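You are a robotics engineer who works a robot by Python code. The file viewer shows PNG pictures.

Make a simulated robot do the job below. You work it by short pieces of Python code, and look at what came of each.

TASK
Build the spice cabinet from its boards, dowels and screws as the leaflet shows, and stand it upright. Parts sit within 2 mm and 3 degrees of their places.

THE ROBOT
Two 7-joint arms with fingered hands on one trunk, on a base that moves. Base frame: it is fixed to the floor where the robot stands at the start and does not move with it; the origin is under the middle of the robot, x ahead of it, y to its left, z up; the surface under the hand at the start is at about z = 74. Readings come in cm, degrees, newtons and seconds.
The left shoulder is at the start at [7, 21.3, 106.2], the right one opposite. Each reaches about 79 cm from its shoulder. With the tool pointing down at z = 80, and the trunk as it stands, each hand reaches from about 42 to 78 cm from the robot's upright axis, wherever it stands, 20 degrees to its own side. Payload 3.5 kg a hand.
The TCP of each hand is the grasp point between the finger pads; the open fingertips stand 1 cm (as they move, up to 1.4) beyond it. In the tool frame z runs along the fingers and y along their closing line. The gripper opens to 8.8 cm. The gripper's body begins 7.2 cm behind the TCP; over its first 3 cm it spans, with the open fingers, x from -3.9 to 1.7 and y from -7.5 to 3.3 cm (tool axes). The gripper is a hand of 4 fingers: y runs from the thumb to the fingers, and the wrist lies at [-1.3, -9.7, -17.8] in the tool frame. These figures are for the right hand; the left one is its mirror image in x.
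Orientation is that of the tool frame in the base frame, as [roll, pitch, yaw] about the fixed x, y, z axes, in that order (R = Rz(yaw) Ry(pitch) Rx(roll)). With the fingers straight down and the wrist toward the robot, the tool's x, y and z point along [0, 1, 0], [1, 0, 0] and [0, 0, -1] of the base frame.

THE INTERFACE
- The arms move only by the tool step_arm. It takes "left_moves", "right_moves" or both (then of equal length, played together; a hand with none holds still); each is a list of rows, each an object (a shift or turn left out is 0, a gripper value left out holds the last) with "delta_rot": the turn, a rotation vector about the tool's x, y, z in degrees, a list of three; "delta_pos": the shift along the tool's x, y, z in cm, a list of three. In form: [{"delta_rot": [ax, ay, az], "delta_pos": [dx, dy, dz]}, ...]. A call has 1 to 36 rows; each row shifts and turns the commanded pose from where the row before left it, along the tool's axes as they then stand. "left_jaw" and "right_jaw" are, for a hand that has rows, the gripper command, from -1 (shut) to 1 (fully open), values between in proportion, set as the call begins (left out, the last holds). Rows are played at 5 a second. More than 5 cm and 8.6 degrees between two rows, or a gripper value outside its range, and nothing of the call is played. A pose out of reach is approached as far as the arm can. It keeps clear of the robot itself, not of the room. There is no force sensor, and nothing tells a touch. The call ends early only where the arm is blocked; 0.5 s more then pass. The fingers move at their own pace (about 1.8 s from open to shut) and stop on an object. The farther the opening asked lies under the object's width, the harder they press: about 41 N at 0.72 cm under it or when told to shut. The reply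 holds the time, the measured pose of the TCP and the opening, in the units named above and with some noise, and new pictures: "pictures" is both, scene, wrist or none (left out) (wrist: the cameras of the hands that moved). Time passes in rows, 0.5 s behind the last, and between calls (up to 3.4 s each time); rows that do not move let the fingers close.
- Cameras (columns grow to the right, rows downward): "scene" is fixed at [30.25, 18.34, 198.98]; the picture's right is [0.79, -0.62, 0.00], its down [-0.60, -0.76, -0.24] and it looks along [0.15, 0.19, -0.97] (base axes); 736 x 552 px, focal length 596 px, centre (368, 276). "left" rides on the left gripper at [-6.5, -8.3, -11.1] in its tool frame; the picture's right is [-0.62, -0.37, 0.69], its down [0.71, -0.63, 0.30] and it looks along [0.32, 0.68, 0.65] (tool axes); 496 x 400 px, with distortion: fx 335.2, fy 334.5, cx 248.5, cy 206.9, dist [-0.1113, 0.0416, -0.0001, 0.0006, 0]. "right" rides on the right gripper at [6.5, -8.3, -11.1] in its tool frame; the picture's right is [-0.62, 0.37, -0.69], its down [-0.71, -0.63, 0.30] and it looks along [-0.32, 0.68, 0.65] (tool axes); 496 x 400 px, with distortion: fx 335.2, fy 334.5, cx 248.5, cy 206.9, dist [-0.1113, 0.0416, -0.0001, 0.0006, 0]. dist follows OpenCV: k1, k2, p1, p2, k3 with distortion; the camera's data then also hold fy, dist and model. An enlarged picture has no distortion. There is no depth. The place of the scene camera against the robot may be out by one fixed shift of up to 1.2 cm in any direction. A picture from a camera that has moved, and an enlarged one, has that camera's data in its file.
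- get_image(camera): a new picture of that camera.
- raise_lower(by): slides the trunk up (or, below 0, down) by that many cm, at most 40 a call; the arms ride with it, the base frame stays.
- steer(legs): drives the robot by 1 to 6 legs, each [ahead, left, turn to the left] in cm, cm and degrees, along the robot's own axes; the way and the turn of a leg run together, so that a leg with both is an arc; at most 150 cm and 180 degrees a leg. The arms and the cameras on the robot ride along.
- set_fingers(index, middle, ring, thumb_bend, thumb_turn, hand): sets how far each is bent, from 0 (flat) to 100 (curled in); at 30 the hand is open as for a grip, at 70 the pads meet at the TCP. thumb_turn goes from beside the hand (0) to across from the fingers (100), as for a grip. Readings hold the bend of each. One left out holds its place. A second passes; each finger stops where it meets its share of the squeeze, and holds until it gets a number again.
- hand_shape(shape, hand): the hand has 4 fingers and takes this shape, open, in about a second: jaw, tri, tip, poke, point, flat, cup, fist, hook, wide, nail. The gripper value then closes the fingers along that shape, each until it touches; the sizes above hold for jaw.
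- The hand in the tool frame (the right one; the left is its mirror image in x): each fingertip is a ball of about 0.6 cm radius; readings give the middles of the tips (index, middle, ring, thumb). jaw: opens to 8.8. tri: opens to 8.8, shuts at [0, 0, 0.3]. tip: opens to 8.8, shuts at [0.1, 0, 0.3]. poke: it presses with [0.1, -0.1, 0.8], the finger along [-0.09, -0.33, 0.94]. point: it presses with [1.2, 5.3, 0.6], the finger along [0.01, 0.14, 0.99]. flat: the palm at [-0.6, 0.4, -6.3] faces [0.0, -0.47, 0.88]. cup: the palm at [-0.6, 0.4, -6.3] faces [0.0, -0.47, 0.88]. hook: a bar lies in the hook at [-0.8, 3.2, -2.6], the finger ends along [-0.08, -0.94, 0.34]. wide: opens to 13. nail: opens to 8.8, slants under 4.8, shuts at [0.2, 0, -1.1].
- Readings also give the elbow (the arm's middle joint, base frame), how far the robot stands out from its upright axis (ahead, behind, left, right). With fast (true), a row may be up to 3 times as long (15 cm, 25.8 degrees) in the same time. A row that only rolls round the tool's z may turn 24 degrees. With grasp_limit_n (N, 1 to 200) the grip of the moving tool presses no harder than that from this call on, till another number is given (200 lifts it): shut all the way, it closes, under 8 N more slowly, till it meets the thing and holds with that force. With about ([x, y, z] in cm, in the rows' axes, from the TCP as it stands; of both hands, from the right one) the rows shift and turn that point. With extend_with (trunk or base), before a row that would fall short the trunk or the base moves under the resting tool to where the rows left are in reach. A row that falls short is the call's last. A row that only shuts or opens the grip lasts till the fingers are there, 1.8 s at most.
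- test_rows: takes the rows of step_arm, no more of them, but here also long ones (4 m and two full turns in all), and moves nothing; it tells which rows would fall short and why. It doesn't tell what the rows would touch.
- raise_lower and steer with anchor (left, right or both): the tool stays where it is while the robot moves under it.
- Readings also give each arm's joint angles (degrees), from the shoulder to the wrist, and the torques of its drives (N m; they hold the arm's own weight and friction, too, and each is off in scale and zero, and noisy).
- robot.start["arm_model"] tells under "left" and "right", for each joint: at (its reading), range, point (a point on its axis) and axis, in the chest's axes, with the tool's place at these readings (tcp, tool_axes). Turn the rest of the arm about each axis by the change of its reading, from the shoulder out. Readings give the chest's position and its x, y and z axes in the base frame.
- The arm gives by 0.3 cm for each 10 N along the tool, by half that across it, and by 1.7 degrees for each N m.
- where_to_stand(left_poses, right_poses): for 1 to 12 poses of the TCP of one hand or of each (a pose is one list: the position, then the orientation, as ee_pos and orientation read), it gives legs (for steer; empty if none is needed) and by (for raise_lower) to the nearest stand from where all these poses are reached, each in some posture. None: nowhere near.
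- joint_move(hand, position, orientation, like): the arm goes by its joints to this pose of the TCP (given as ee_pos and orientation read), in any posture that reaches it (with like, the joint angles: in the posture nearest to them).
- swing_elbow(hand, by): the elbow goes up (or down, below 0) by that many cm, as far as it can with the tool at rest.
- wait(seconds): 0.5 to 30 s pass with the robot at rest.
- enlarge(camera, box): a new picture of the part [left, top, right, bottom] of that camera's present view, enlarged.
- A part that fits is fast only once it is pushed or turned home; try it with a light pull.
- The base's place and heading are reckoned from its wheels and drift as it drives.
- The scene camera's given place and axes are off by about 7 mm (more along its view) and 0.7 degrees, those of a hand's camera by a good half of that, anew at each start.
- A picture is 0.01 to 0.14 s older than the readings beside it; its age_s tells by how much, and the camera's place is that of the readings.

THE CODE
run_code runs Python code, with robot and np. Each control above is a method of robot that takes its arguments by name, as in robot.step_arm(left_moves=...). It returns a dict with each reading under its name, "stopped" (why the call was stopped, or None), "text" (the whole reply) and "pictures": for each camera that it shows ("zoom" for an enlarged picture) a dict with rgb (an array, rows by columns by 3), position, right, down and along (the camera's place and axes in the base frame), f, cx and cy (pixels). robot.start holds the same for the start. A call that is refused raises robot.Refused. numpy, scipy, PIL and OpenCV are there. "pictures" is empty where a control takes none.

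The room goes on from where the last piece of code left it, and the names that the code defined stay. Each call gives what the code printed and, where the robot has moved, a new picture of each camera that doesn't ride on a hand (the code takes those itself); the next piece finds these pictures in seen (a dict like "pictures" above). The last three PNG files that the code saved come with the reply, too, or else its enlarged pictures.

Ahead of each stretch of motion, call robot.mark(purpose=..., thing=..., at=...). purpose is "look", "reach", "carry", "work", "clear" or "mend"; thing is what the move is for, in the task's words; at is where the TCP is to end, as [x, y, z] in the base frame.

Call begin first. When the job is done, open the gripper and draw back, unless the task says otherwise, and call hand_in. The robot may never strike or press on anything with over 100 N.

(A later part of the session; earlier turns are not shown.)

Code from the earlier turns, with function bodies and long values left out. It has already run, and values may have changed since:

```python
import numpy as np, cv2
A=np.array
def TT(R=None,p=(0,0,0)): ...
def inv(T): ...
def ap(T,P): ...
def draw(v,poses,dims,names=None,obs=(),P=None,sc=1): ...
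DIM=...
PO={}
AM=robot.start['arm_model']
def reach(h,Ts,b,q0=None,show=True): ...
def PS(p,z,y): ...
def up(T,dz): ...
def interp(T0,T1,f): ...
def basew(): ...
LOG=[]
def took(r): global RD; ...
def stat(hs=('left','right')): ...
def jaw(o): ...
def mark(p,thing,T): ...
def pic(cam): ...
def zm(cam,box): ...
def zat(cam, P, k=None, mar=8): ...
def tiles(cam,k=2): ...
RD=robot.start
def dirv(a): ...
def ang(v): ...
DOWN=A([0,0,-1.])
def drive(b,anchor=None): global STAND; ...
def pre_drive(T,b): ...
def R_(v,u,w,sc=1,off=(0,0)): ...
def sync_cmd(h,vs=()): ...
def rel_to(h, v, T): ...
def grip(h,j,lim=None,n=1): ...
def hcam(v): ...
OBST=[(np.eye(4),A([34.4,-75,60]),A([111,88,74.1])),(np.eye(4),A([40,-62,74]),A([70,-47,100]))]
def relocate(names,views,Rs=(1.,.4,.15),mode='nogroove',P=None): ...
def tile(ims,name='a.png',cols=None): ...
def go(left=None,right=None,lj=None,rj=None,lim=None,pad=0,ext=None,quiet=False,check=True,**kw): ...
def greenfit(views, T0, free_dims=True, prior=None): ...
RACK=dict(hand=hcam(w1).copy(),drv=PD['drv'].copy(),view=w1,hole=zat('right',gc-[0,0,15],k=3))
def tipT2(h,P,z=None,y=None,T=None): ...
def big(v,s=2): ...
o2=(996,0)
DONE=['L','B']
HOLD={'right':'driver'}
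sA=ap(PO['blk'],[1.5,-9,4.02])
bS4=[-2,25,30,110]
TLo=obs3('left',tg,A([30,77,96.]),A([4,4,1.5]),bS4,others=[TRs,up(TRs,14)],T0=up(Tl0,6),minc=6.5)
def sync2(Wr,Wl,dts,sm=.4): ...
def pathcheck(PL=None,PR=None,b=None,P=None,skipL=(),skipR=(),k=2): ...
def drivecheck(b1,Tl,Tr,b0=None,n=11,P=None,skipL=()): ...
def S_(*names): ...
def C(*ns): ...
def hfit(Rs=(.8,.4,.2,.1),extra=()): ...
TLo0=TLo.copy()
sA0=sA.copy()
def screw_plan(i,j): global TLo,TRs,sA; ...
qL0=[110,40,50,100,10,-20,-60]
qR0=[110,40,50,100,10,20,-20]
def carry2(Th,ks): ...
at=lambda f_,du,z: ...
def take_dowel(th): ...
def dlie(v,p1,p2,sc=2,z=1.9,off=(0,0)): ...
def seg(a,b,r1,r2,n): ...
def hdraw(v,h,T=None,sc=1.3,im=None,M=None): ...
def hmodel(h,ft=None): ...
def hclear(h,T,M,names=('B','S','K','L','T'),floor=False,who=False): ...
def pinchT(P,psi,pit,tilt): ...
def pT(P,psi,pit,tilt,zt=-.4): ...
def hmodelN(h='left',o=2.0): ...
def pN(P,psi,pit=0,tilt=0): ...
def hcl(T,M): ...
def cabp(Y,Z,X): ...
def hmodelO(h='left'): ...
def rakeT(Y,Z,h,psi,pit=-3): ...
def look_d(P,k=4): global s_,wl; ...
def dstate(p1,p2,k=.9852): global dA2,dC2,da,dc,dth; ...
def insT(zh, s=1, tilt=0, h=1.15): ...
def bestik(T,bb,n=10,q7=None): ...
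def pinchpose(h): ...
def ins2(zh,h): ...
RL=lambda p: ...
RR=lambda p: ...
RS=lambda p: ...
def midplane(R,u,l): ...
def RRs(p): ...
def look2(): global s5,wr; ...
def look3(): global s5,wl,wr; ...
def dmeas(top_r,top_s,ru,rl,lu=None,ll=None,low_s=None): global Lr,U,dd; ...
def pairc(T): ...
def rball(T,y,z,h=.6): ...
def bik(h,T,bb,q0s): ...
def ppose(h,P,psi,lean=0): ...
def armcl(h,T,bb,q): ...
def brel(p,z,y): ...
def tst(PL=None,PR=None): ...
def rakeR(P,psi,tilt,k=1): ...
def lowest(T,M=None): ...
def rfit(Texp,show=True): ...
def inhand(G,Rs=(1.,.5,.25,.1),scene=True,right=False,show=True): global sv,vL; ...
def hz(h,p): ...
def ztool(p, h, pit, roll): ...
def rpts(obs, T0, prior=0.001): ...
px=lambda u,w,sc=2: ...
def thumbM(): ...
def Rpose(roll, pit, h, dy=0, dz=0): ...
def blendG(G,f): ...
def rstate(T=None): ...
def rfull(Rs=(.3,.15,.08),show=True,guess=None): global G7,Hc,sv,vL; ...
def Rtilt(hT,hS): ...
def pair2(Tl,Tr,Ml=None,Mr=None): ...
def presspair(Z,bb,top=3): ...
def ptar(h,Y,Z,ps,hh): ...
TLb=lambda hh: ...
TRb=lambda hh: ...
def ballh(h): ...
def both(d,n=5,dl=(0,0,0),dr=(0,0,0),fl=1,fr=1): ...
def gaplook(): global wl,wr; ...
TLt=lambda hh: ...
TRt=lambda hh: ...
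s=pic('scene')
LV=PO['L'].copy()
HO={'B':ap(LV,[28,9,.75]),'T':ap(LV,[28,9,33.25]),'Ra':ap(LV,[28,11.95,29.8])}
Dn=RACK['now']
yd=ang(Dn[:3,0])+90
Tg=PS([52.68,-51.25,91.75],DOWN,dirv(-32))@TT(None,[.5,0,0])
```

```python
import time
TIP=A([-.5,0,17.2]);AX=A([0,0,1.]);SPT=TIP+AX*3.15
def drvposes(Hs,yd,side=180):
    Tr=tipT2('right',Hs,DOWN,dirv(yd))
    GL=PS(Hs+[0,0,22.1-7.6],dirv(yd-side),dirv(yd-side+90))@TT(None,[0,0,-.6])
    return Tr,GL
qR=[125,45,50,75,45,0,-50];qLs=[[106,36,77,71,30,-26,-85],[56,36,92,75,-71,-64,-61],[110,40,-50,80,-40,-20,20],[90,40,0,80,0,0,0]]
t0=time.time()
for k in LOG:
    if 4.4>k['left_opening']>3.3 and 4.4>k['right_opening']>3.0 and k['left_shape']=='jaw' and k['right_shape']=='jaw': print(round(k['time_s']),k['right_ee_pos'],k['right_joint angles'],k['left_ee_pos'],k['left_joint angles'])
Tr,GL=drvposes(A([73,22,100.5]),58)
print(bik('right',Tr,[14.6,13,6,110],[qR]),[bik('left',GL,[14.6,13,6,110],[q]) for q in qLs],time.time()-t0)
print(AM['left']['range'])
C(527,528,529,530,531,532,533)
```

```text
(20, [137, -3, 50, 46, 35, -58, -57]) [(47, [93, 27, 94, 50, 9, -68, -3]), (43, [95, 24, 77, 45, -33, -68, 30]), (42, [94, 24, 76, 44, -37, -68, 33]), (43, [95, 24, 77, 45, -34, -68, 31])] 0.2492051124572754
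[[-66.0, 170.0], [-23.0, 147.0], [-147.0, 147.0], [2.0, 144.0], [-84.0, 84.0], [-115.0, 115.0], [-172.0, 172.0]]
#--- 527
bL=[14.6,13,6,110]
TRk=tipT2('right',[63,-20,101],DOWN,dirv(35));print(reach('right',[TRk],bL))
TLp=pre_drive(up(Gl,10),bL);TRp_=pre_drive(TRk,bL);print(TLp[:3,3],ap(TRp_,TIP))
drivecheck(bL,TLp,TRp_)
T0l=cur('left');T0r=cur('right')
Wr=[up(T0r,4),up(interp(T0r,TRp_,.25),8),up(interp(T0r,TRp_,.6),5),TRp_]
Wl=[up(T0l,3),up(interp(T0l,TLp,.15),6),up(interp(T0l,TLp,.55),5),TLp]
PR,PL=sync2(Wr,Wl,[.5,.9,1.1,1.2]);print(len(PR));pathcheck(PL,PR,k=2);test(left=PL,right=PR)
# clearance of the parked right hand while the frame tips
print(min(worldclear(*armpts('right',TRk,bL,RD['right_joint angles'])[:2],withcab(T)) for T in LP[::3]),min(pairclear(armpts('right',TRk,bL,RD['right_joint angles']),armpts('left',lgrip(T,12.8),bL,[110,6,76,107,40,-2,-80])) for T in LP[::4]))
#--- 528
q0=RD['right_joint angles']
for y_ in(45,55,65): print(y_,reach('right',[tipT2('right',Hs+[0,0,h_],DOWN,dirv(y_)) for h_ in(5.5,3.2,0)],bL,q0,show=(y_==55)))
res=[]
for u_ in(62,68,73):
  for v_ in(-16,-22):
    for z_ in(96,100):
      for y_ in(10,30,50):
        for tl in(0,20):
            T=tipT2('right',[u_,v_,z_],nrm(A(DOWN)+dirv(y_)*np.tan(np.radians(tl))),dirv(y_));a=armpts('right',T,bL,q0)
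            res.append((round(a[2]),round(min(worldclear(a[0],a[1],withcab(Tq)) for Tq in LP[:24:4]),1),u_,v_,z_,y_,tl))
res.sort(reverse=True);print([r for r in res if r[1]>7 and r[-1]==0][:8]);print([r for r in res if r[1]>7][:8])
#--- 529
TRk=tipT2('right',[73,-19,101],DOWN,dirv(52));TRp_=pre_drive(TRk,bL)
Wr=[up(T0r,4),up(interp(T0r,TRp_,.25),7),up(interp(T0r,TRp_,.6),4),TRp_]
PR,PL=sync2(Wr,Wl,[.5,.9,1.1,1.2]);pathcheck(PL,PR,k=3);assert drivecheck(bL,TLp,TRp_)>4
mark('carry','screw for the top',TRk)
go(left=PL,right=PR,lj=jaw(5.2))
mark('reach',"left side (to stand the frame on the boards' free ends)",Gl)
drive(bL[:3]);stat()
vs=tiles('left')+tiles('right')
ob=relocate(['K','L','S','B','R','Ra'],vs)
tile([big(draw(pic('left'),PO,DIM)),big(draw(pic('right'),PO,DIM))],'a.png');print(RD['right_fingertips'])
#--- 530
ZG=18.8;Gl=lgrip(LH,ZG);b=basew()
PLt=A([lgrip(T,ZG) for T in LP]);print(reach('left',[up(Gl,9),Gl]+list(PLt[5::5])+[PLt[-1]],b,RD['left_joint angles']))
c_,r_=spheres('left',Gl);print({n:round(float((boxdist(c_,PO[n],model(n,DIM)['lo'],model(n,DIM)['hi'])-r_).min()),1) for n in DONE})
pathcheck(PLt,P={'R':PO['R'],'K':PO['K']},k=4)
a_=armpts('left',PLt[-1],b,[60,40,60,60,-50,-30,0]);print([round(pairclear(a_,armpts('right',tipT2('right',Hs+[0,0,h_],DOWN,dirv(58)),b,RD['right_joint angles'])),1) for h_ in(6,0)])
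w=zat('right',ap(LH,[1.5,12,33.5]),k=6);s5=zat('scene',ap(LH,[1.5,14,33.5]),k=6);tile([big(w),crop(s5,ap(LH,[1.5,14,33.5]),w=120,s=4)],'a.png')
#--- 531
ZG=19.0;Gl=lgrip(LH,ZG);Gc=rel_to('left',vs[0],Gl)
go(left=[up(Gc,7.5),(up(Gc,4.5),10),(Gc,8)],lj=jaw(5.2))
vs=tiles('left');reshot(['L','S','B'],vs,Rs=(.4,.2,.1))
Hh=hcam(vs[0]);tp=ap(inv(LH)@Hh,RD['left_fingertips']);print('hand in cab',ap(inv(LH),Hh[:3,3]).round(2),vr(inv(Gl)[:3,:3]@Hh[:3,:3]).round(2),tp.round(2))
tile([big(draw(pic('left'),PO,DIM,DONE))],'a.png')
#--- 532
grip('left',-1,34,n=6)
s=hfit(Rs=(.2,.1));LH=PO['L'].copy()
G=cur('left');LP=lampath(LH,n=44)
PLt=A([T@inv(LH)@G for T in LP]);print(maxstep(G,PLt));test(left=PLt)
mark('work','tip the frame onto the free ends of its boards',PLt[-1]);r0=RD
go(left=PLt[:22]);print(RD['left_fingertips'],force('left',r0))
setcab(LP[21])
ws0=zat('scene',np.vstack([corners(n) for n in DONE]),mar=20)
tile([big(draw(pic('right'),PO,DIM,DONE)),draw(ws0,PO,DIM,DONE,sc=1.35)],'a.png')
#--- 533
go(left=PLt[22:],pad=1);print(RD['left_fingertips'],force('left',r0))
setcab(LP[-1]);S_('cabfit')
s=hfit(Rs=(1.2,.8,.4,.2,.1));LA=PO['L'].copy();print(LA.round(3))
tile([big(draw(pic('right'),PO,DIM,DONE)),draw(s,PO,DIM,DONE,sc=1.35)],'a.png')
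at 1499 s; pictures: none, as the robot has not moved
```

```python
t0=time.time();res={'B':[],'T':[]}
bS0=A([-2,33,30])
def score(Hs,b,yd):
    Tr,GL=drvposes(Hs,yd)
    m1,q1=bik('right',Tr,b,[qR])
    if m1<12: return None
    m2,q2=bik('left',GL,b,[[95,27,85,50,0,-60,0]])
    if m2<12: return None
    m3,_=bik('right',up(Tr,5),b,[q1])
    return min(m1,m2,m3),q1,q2
for nm,us in(('B',(-14,-8,-2)),('T',(8,14))):
  for u_ in us:
    for v_ in(8,16,24,32):
      for hd in(-40,-25,-10,5):
        for ch in(110,120):
          for dy in(20,45):
            if time.time()-t0>50: break
            r=score(HO[nm],[u_,v_,hd,ch],hd+dy)
            if r: res[nm].append((round(np.hypot(u_-bS0[0],v_-bS0[1])+.35*abs(hd-bS0[2])+.5*(ch-110)),r[0],[u_,v_,hd,ch],hd+dy,r[1],r[2]))
print(time.time()-t0)
for nm in res:
    print(nm)
    for r in sorted(res[nm])[:14]: print(r)
```

```text
38.5033392906189
B
(15, 11, [-2, 32, -10, 110], 35, [153, 43, 73, 98, 70, -39, -65], [104, 21, 76, 88, -17, -31, 16])
(20, 10, [-8, 24, 5, 110], 50, [154, 45, 68, 94, 71, -41, -72], [103, 14, 77, 80, -16, -32, 17])
(20, 10, [-8, 32, 5, 120], 50, [149, 65, 65, 108, 71, -32, -81], [87, 0, 82, 68, -9, -30, 1])
(20, 13, [-2, 32, -25, 110], -5, [153, 18, 73, 92, 68, -29, -29], [93, 18, 91, 58, -12, -83, 15])
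(20, 13, [-2, 32, -10, 120], 10, [148, 46, 71, 122, 68, -15, -30], [86, 3, 84, 53, -9, -73, 2])
(20, 16, [-8, 32, -10, 110], 35, [148, 34, 67, 84, 65, -41, -71], [101, 16, 78, 69, -18, -44, 18])
(20, 17, [-2, 32, -10, 120], 35, [141, 53, 76, 116, 63, -25, -59], [93, 21, 74, 88, -17, -31, 4])
(20, 18, [-2, 32, -25, 110], 20, [146, 25, 78, 89, 64, -35, -53], [104, 37, 75, 89, -18, -46, 16])
(21, 12, [-14, 32, 5, 110], 50, [155, 41, 50, 74, 68, -52, -93], [96, -10, 89, 40, -3, -47, 8])
(23, 9, [-2, 24, -10, 110], 10, [156, 28, 76, 103, 72, -30, -27], [96, 19, 84, 69, -23, -71, 22])
(23, 12, [-2, 24, 5, 120], 50, [146, 62, 79, 126, 69, -28, -57], [94, 19, 73, 97, -16, -20, 2])
(23, 14, [-2, 24, -10, 110], 35, [149, 35, 80, 101, 67, -36, -51], [106, 36, 75, 98, -16, -35, 15])
(24, 15, [-14, 24, 5, 110], 50, [150, 36, 61, 79, 66, -45, -79], [98, 5, 81, 57, -15, -46, 17])
(25, 12, [-8, 24, 5, 120], 25, [149, 51, 68, 119, 69, -16, -37], [85, -7, 87, 38, -2, -78, -4])
T
(32, 20, [14, 24, -10, 110], 35, [140, 10, 55, 52, 54, -53, -72], [95, 2, 91, 22, -1, -78, 6])
(32, 22, [14, 16, 5, 110], 50, [144, 24, 58, 66, 59, -48, -77], [95, 3, 86, 40, -11, -61, 14])
(37, 19, [14, 16, -10, 110], 35, [139, 2, 59, 50, 52, -50, -63], [95, 20, 87, 43, -13, -75, 16])
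(37, 21, [14, 24, -10, 120], 35, [131, 22, 64, 73, 51, -32, -68], [85, 2, 89, 23, -1, -78, -4])
(37, 26, [14, 16, 5, 120], 50, [134, 36, 66, 85, 55, -30, -72], [86, 4, 84, 40, -10, -61, 4])
(38, 25, [14, 8, 5, 110], 50, [142, 14, 62, 61, 57, -46, -69], [96, 15, 84, 46, -17, -66, 19])
(42, 31, [14, 16, -10, 120], 35, [130, 12, 68, 72, 50, -28, -59], [85, 20, 85, 43, -14, -75, 6])
(43, 15, [14, 24, -25, 120], 20, [128, -4, 64, 55, 48, -34, -56], [85, 21, 89, 29, 0, -90, -5])
(43, 29, [14, 8, 5, 120], 50, [132, 25, 68, 82, 52, -27, -64], [86, 15, 82, 46, -17, -65, 9])
(44, 10, [14, 8, -10, 110], 35, [142, -9, 51, 48, 36, -55, -44], [94, 31, 88, 49, -11, -80, 15])
(49, 19, [14, 8, -10, 120], 35, [130, 0, 70, 65, 51, -28, -54], [85, 31, 86, 50, -12, -80, 5])
at 1499 s; pictures: none, as the robot has not moved
```

```python
bR=[6,14,-20,110];yd=-32
Tg=PS([52.68,-51.25,91.75],DOWN,dirv(yd))@TT(None,[.5,0,0])
bS=screw_plan(1.5,0)
TLp=pre_drive(TLo,bS);TLp[2,3]=112.5;TRp_=pre_drive(up(Tg,12.5),bR);print(TLp[:3,3],TRp_[:3,3])
print(drivecheck(bR,TLp,TRp_))
Wr=[TRt(0),TRt(4.5),up(interp(TRt(6),TRp_,.35),3),up(interp(TRt(6),TRp_,.7),2),TRp_]
Wl=[TLt(0),TLt(4.5),up(interp(TLt(7),TLp,.3),2),up(interp(TLt(7),TLp,.7),1),TLp]
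PR,PL=sync2(Wr,Wl,[.5,.5,.9,.9,1.]);print(len(PR));pathcheck(PL,PR,k=2);tst(PL,PR)
print(np.round([T[:3,3] for T in PL[:8]],1).tolist(),np.round([T[:3,3] for T in PR[:8]],1).tolist())
```

```text
[47.09739234 66.62261494 78.10455114] [np.float64(-2.0), np.float64(31.336294914611816), np.float64(30.0), np.float64(110.0)]
 q [132. -12.  58.  50.  58. -29. -32.] err 0.0 mar 11 elb [ 30.  35. 128.] wr [ 41.  59. 128.]
 q [116.  -4.  67.  66.  57.  -2. -30.] err 0.0 mar 19 elb [ 36.  34. 122.] wr [ 41.  59. 114.]
 q [ 81.  60.  83.  76.  -1. -33. -23.] err 0.0 mar 64 elb [ -4.  83. 107.] wr [23. 93. 99.]
 q [ 72.  53.  74.  64. -20. -36. -19.] err 0.0 mar 62 elb [ -1.  82. 103.] wr [23. 93. 90.]
clear 5.40248757117871 5.40248757117871 True
[ 72.5380913   27.88436411 112.5       ] [ 52.25127246 -37.76754817 104.25      ]
[[15 14 13 12 12 11 11 10 10  9  9]
 [ 8  8  7  6  6  5  5  5  5  5  5]
 [ 6  6  6  6  6  6  6  6  6  6  6]]
5.249999999999974
21
margin L [58, 57, 54, 52, 52, 53, 55, 57, 58, 59, 58]
margin R [46, 46, 46, 49, 42, 36, 33, 32, 33, 36, 38]
world L [-2, 1, 3, 5, 8, 10, 11, 12, 13, 14, 15]
world R [-2, -2, 1, 4, 8, 14, 19, 23, 17, 11, 8]
pair [-1, -1, -1, 4, 14, 25, 36, 43, 49, 50, 50]
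every row is in reach
[[69.6, 13.9, 99.5], [69.6, 13.9, 100.6], [69.6, 13.9, 102.1], [69.6, 13.8, 103.7], [69.6, 13.8, 105.5], [69.6, 14.1, 107.1], [69.8, 14.8, 108.5], [70.0, 15.7, 109.7]] [[65.2, 7.1, 99.5], [65.1, 7.1, 100.6], [64.9, 7.0, 102.1], [64.8, 7.0, 103.8], [64.8, 7.0, 105.5], [64.5, 6.1, 107.0], [63.8, 3.6, 108.0], [62.9, 0.1, 108.6]]
at 1499 s; pictures: scene
```

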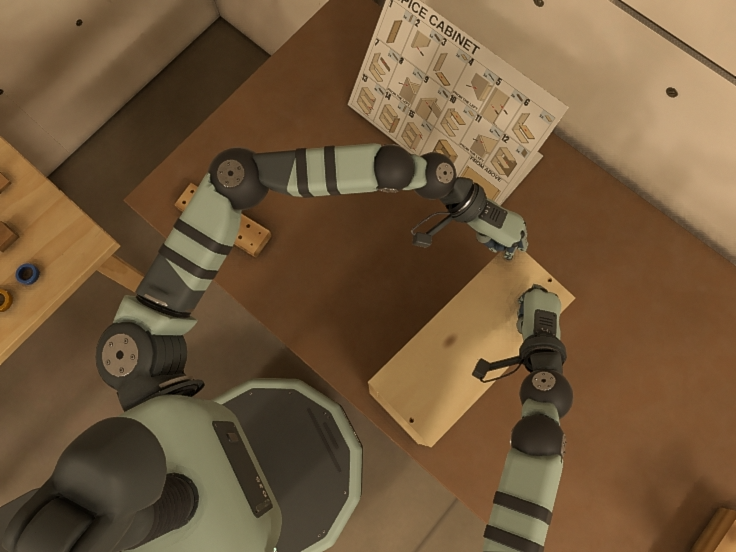

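```python
mark('clear','right side',PR[6])
go(left=PL[:8],right=PR[:8],quiet=True) if False else None
mark('reach','powered screwdriver',Tg)
go(left=PL,right=PR)
drive(bR[:3])
took(robot.hand_shape(shape='jaw',hand='right'))
s=hfit(Rs=(.4,.2,.1));LV=PO['L'].copy()
vL=tiles('left');vR=tiles('right');relocate(DONE,vL+vR,mode='sil');stat()
tile([big(draw(pic('left'),PO,DIM,DONE)),big(draw(pic('right'),{'drv':RACK['now']},DIM,['drv']))],'a.png')
lf=zm('scene',[335,0,575,215]);tile([big(lf)],'b.png')
```

```text
left t 1505 p [ 72.68  27.66 112.51] dp [ 0.14 -0.23  0.01] dr [-0.02 -0.4  -0.18] open 0.0 q [92, 61, 107, 77, 33, -32, -26] elb [ 44.  62. 111.]
right t 1505 p [ 52.18 -37.55 104.23] dp [-0.07  0.22 -0.02] dr [-0.  -0.   0.1] open 0.01 q [125, 34, 37, 41, 51, -29, -59] elb [ 21. -17. 123.]
base [  6.8  14.1 -19.8 109.9]
cab moved [ 0.   -0.04  0.07 -0.09 -0.   -0.  ] origin [38.45 17.95 73.98]
edges 27 med 0.001 p90 0.010 | pts 2 med 0.002 max 0.008
stand 30 shift at work [-0.14  0.04 -0.  ] yaw -0.06 [0.07 0.1  0.17]
left t 1508 p [ 72.9   15.13 112.53] dp [-0.6  -0.09  0.03] dr [ 0.08 -0.08 -0.23] open 0.0 q [92, 61, 107, 77, 33, -32, -26] elb [ 44.  49. 111.]
right t 1508 p [ 52.77 -50.45 104.13] dp [-0.95  0.13 -0.12] dr [-0.  -0.  -0.2] open 7.85 q [125, 34, 37, 41, 51, -29, -59] elb [ 21. -30. 123.]
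at 1515 s; pictures: scene, a.png, b.png
```

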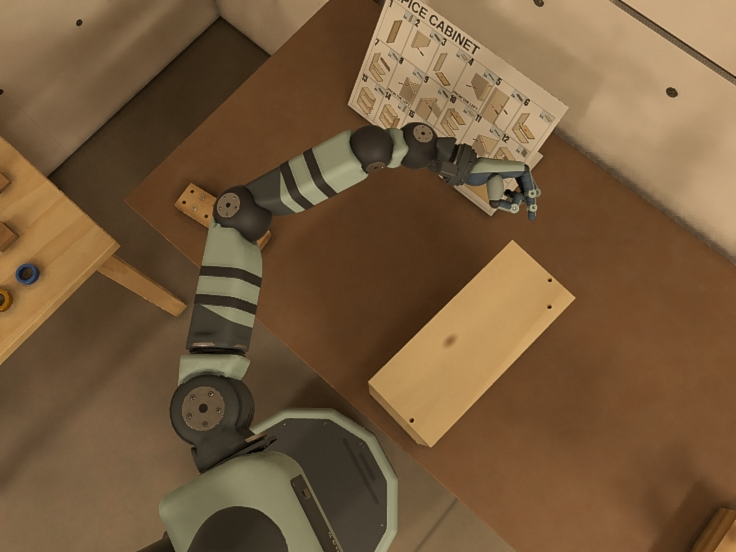

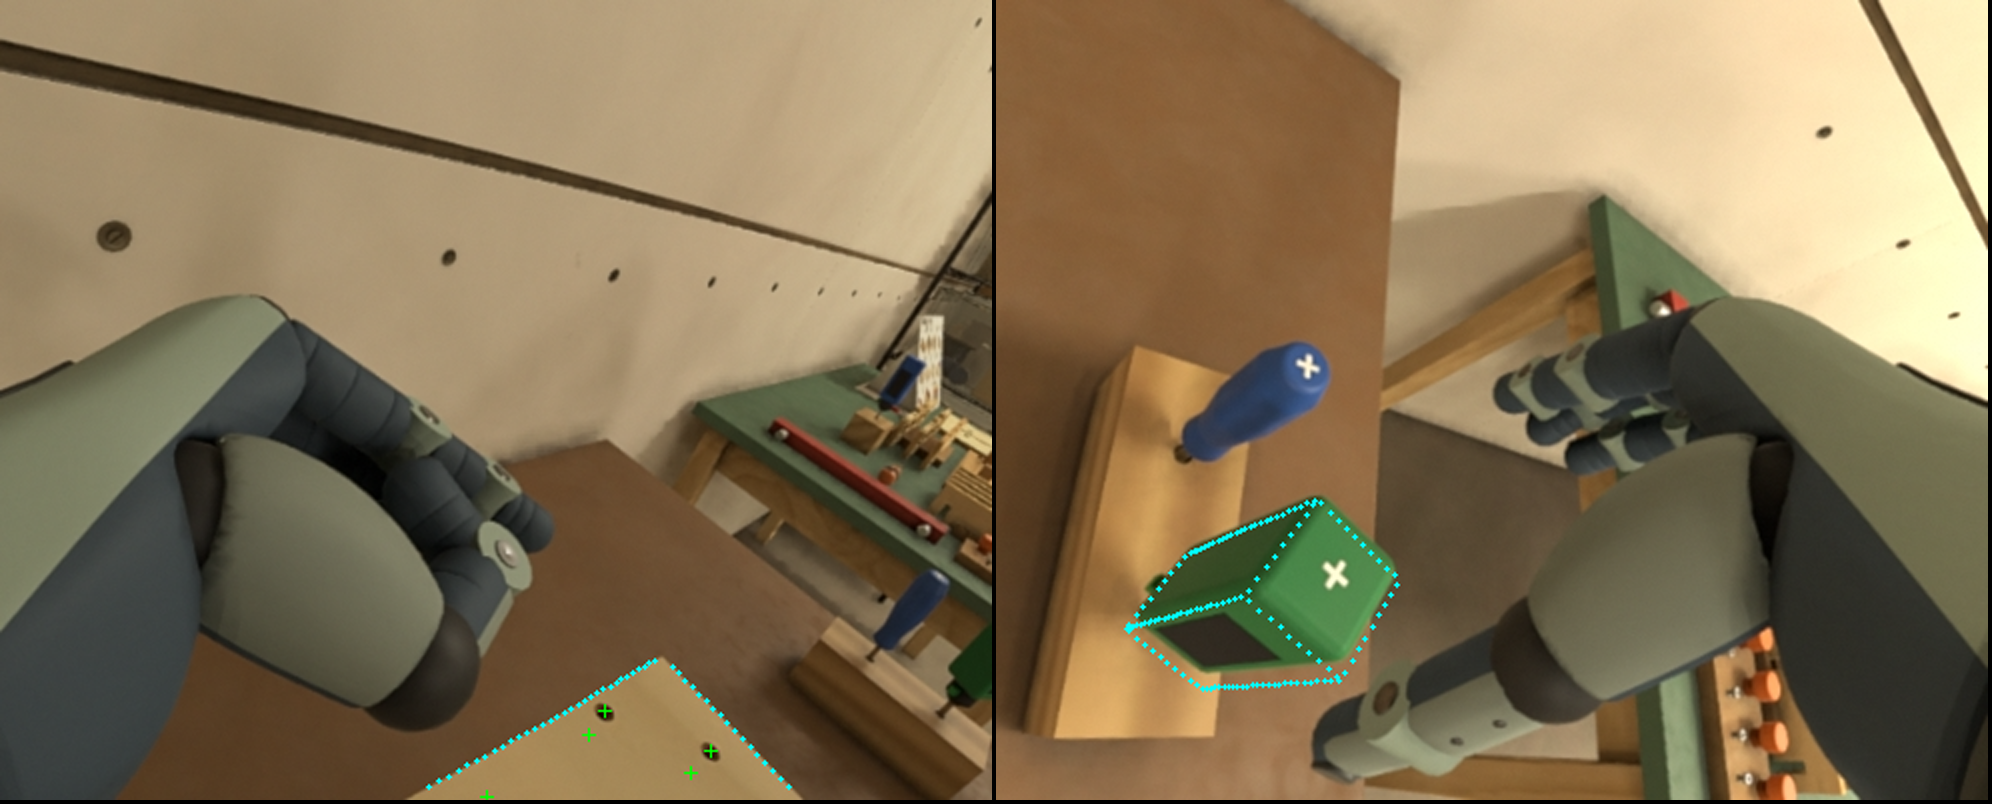

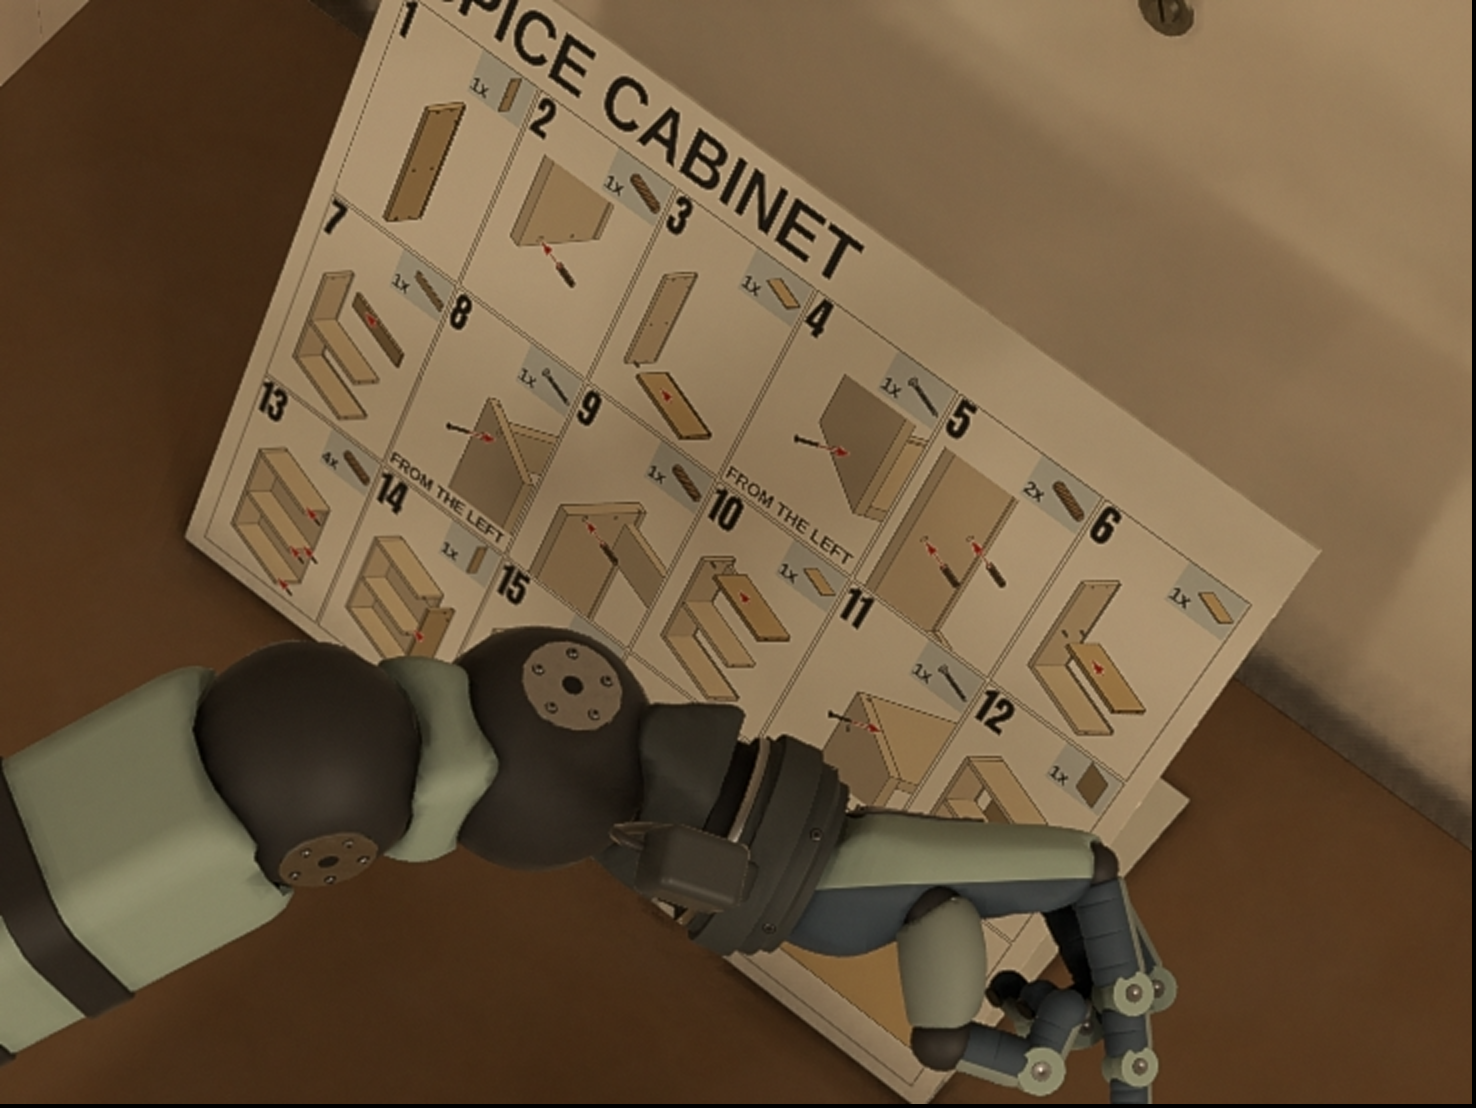

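```python
sync_cmd('left',vL);sync_cmd('right',vR);S_('greenfit')
wz=zat('right',[ap(RACK['now'],[x,y,z]) for x in(-2,2) for y in(-2,2) for z in(0,15.6)],mar=20)
D3=greenfit([wz],RACK['now'],False,prior=A([.8,.8,.15,2,2,10]));print(D3.round(3),ang(D3[:3,0]),(inv(hcam(wz))@D3).round(2))
tile([big(draw(wz,{'drv':D3},DIM,['drv']))],'a.png');print(basew(),RD['right_opening'],RD['right_fingertips'])
```

```text
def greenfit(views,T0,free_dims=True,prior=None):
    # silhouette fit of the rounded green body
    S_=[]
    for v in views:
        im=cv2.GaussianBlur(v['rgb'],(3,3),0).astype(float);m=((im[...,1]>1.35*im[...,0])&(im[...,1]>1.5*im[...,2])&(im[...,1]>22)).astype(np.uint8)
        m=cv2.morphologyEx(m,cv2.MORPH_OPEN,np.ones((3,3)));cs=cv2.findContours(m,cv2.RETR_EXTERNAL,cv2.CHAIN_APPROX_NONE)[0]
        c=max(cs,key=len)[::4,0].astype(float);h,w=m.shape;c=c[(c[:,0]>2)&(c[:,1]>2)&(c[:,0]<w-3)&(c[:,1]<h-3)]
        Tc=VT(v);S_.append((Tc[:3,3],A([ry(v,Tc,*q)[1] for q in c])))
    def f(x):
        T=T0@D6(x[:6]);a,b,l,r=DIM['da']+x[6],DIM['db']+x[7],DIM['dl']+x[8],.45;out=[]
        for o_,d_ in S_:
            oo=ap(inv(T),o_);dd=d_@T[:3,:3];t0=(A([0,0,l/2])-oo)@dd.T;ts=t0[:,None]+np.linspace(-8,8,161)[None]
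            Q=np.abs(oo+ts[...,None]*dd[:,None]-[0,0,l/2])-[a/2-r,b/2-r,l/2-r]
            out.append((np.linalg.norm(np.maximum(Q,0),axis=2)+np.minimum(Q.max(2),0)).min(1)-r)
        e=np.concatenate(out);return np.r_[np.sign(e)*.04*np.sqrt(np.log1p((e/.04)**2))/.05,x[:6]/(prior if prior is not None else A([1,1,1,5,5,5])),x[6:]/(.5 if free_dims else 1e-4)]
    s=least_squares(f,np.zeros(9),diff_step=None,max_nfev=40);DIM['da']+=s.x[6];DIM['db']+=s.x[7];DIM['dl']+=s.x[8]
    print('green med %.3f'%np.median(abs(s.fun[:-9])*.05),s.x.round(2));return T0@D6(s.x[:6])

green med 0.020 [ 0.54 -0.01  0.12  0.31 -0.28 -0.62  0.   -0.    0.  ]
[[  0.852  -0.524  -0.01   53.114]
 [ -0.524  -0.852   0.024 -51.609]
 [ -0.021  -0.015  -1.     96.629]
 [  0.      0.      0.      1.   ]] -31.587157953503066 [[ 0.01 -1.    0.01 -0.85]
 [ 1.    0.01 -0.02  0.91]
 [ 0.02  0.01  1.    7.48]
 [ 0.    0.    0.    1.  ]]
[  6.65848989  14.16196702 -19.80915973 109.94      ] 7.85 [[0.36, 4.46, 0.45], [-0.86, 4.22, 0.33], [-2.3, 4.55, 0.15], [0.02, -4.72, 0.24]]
at 1517 s; pictures: a.png
```

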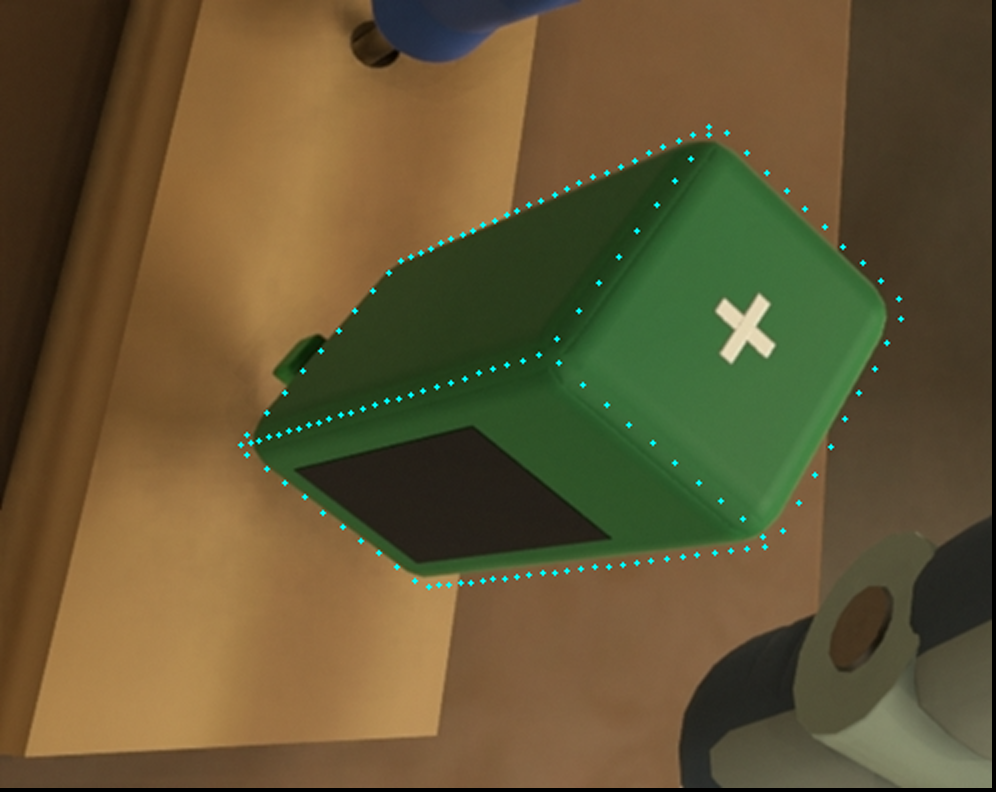

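```python
yd=ang(D3[:3,0]);ax0=ap(D3,[0,0,4.9])
Tg=PS([ax0[0],ax0[1],D3[2,3]-4.9],DOWN,dirv(yd))@TT(None,[.5,0,0]);Tgc=rel_to('right',wz,Tg)
go(right=[up(Tgc,7.5),(up(Tgc,3),10),(Tgc,8)],rj=jaw(6.2))
wz=zm('right',[110,180,350,373]);H=hcam(wz)
D4=greenfit([pic('right')],D3,False,prior=A([.4,.4,.15,1.5,1.5,3]));print((inv(H)@D4).round(2),ap(inv(H)@D4,[0,0,4.9]).round(2),RD['right_fingertips'])
tile([big(draw(wz,{'drv':D3},DIM,['drv'])),big(draw(wz,{'drv':D4},DIM,['drv']))],'a.png')
```

```text
right t 1522 p [ 53.4  -51.05  91.93] dp [0.1  0.04 0.19] dr [-0.02 -0.01  0.15] open 6.25 q [114, 40, 40, 50, 38, -18, -54] elb [ 21. -32. 118.]
green med 0.055 [-0.12 -0.24  0.08 -1.14  0.7   1.25 -0.   -0.    0.  ]
[[-0.02 -1.   -0.   -0.45]
 [ 1.   -0.02 -0.01 -0.04]
 [ 0.01 -0.    1.   -4.79]
 [ 0.    0.    0.    1.  ]] [-0.47 -0.08  0.11] [[0.49, 3.68, 0.26], [-0.9, 3.73, 0.3], [-2.33, 3.85, -0.01], [0.04, -3.85, 0.33]]
at 1522 s; pictures: scene, a.png
```

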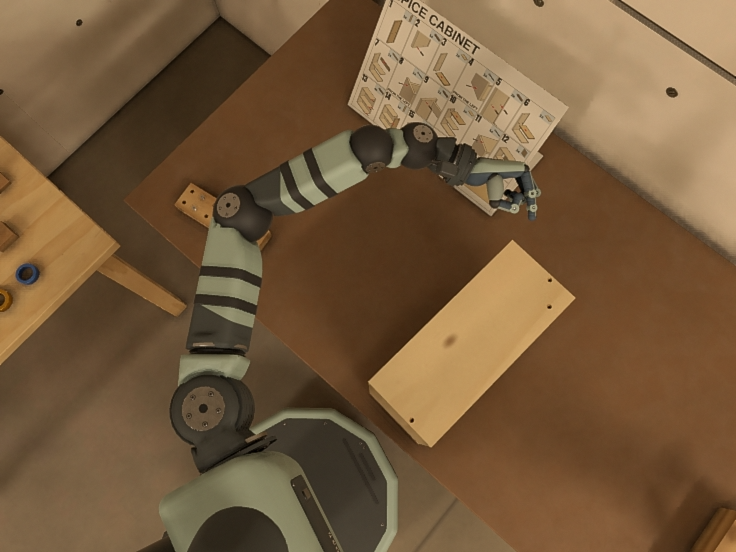

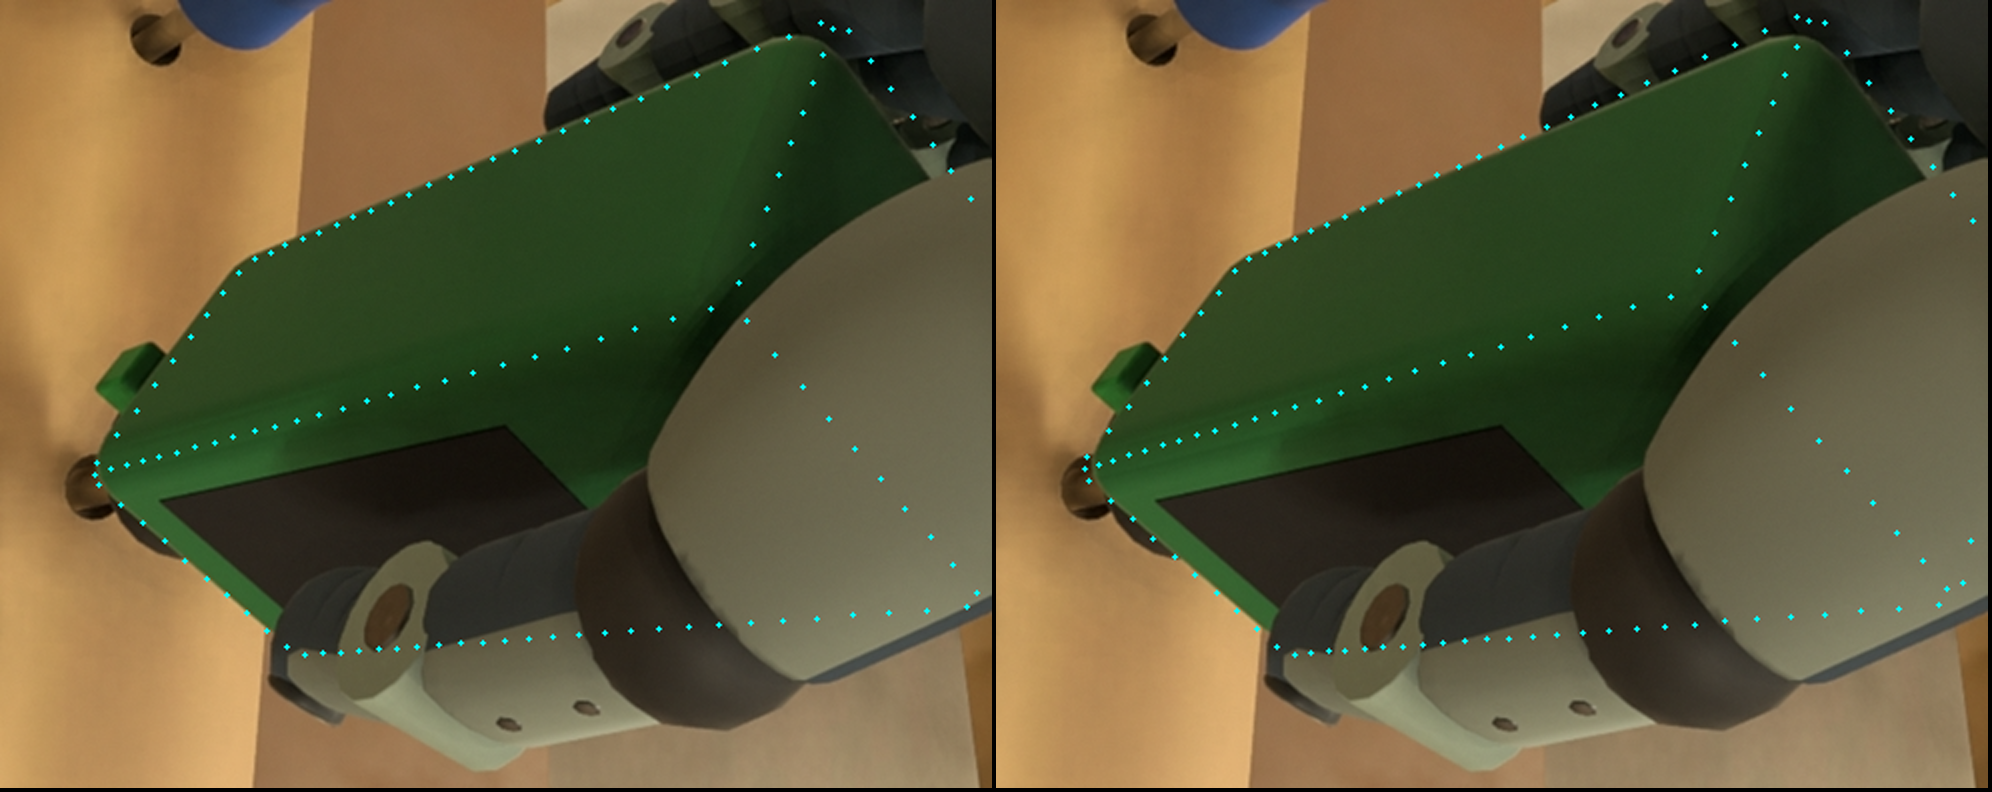

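```python
grip('right',-1,200,n=7)
w1=pic('right');RACK['hand3']=hcam(w1).copy();RACK['view3']=w1;RACK['D3']=D3
TIP=A([-.5,0,17.25]);AX=A([0,0,1.]);SPT=TIP+AX*3.15;HOLD['right']='driver'
wz=zm('right',[110,180,350,373]);RZ=lambda p:R_(wz,*p,2)
tile([big(draw(wz,{'drv':D3},DIM,['drv']))],'a.png')
print(ap(inv(hcam(wz))@D3,[[0,0,4.9],[0,0,22.1]]).round(2))
for b in([-2,31,30,110],[2,36,20,110],[4,38,15,110],[6,40,10,110],[4,42,10,110],[2,36,20,120],[4,38,15,120],[6,40,10,120]):
    print(b,[(y_,[bik('right',tipT2('right',sA+[0,0,h_],DOWN,dirv(y_)),b,[[120,0,60,60,55,-10,-30]])[0] for h_ in(0,14,28)]) for y_ in(45,65,85)],bik('left',TLo,b,[[72,53,74,64,-20,-36,-19]])[0])
```

```text
right open 2.63 [[0.49, 2.22, 0.33], [-0.94, 2.23, 0.32], [-2.31, 2.07, -0.01], [0.27, -2.54, 0.31]] [55.0, 56.0, 57.0, 55.0, 99.0]
[[-0.58  0.04  0.03]
 [-0.31 -0.28 17.22]]
[-2, 31, 30, 110] [(45, [19, 11, -10]), (65, [25, 18, 4]), (85, [27, 20, -4])] 57
[2, 36, 20, 110] [(45, [15, 11, -22]), (65, [21, 17, 5]), (85, [24, 19, 7])] 52
[4, 38, 15, 110] [(45, [12, 9, -23]), (65, [19, 15, 5]), (85, [21, 17, 7])] 43
[6, 40, 10, 110] [(45, [10, 8, -19]), (65, [16, 14, 5]), (85, [18, 16, 7])] 35
[4, 42, 10, 110] [(45, [14, 12, 2]), (65, [20, 18, 8]), (85, [22, 19, 9])] 33
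[2, 36, 20, 120] [(45, [16, 14, 8]), (65, [22, 21, 14]), (85, [24, 23, 16])] 41
[4, 38, 15, 120] [(45, [13, 12, 7]), (65, [19, 18, 13]), (85, [21, 20, 15])] 37
[6, 40, 10, 120] [(45, [10, 10, 7]), (65, [17, 16, 12]), (85, [19, 18, 14])] 30
at 1525 s; pictures: scene, a.png
```

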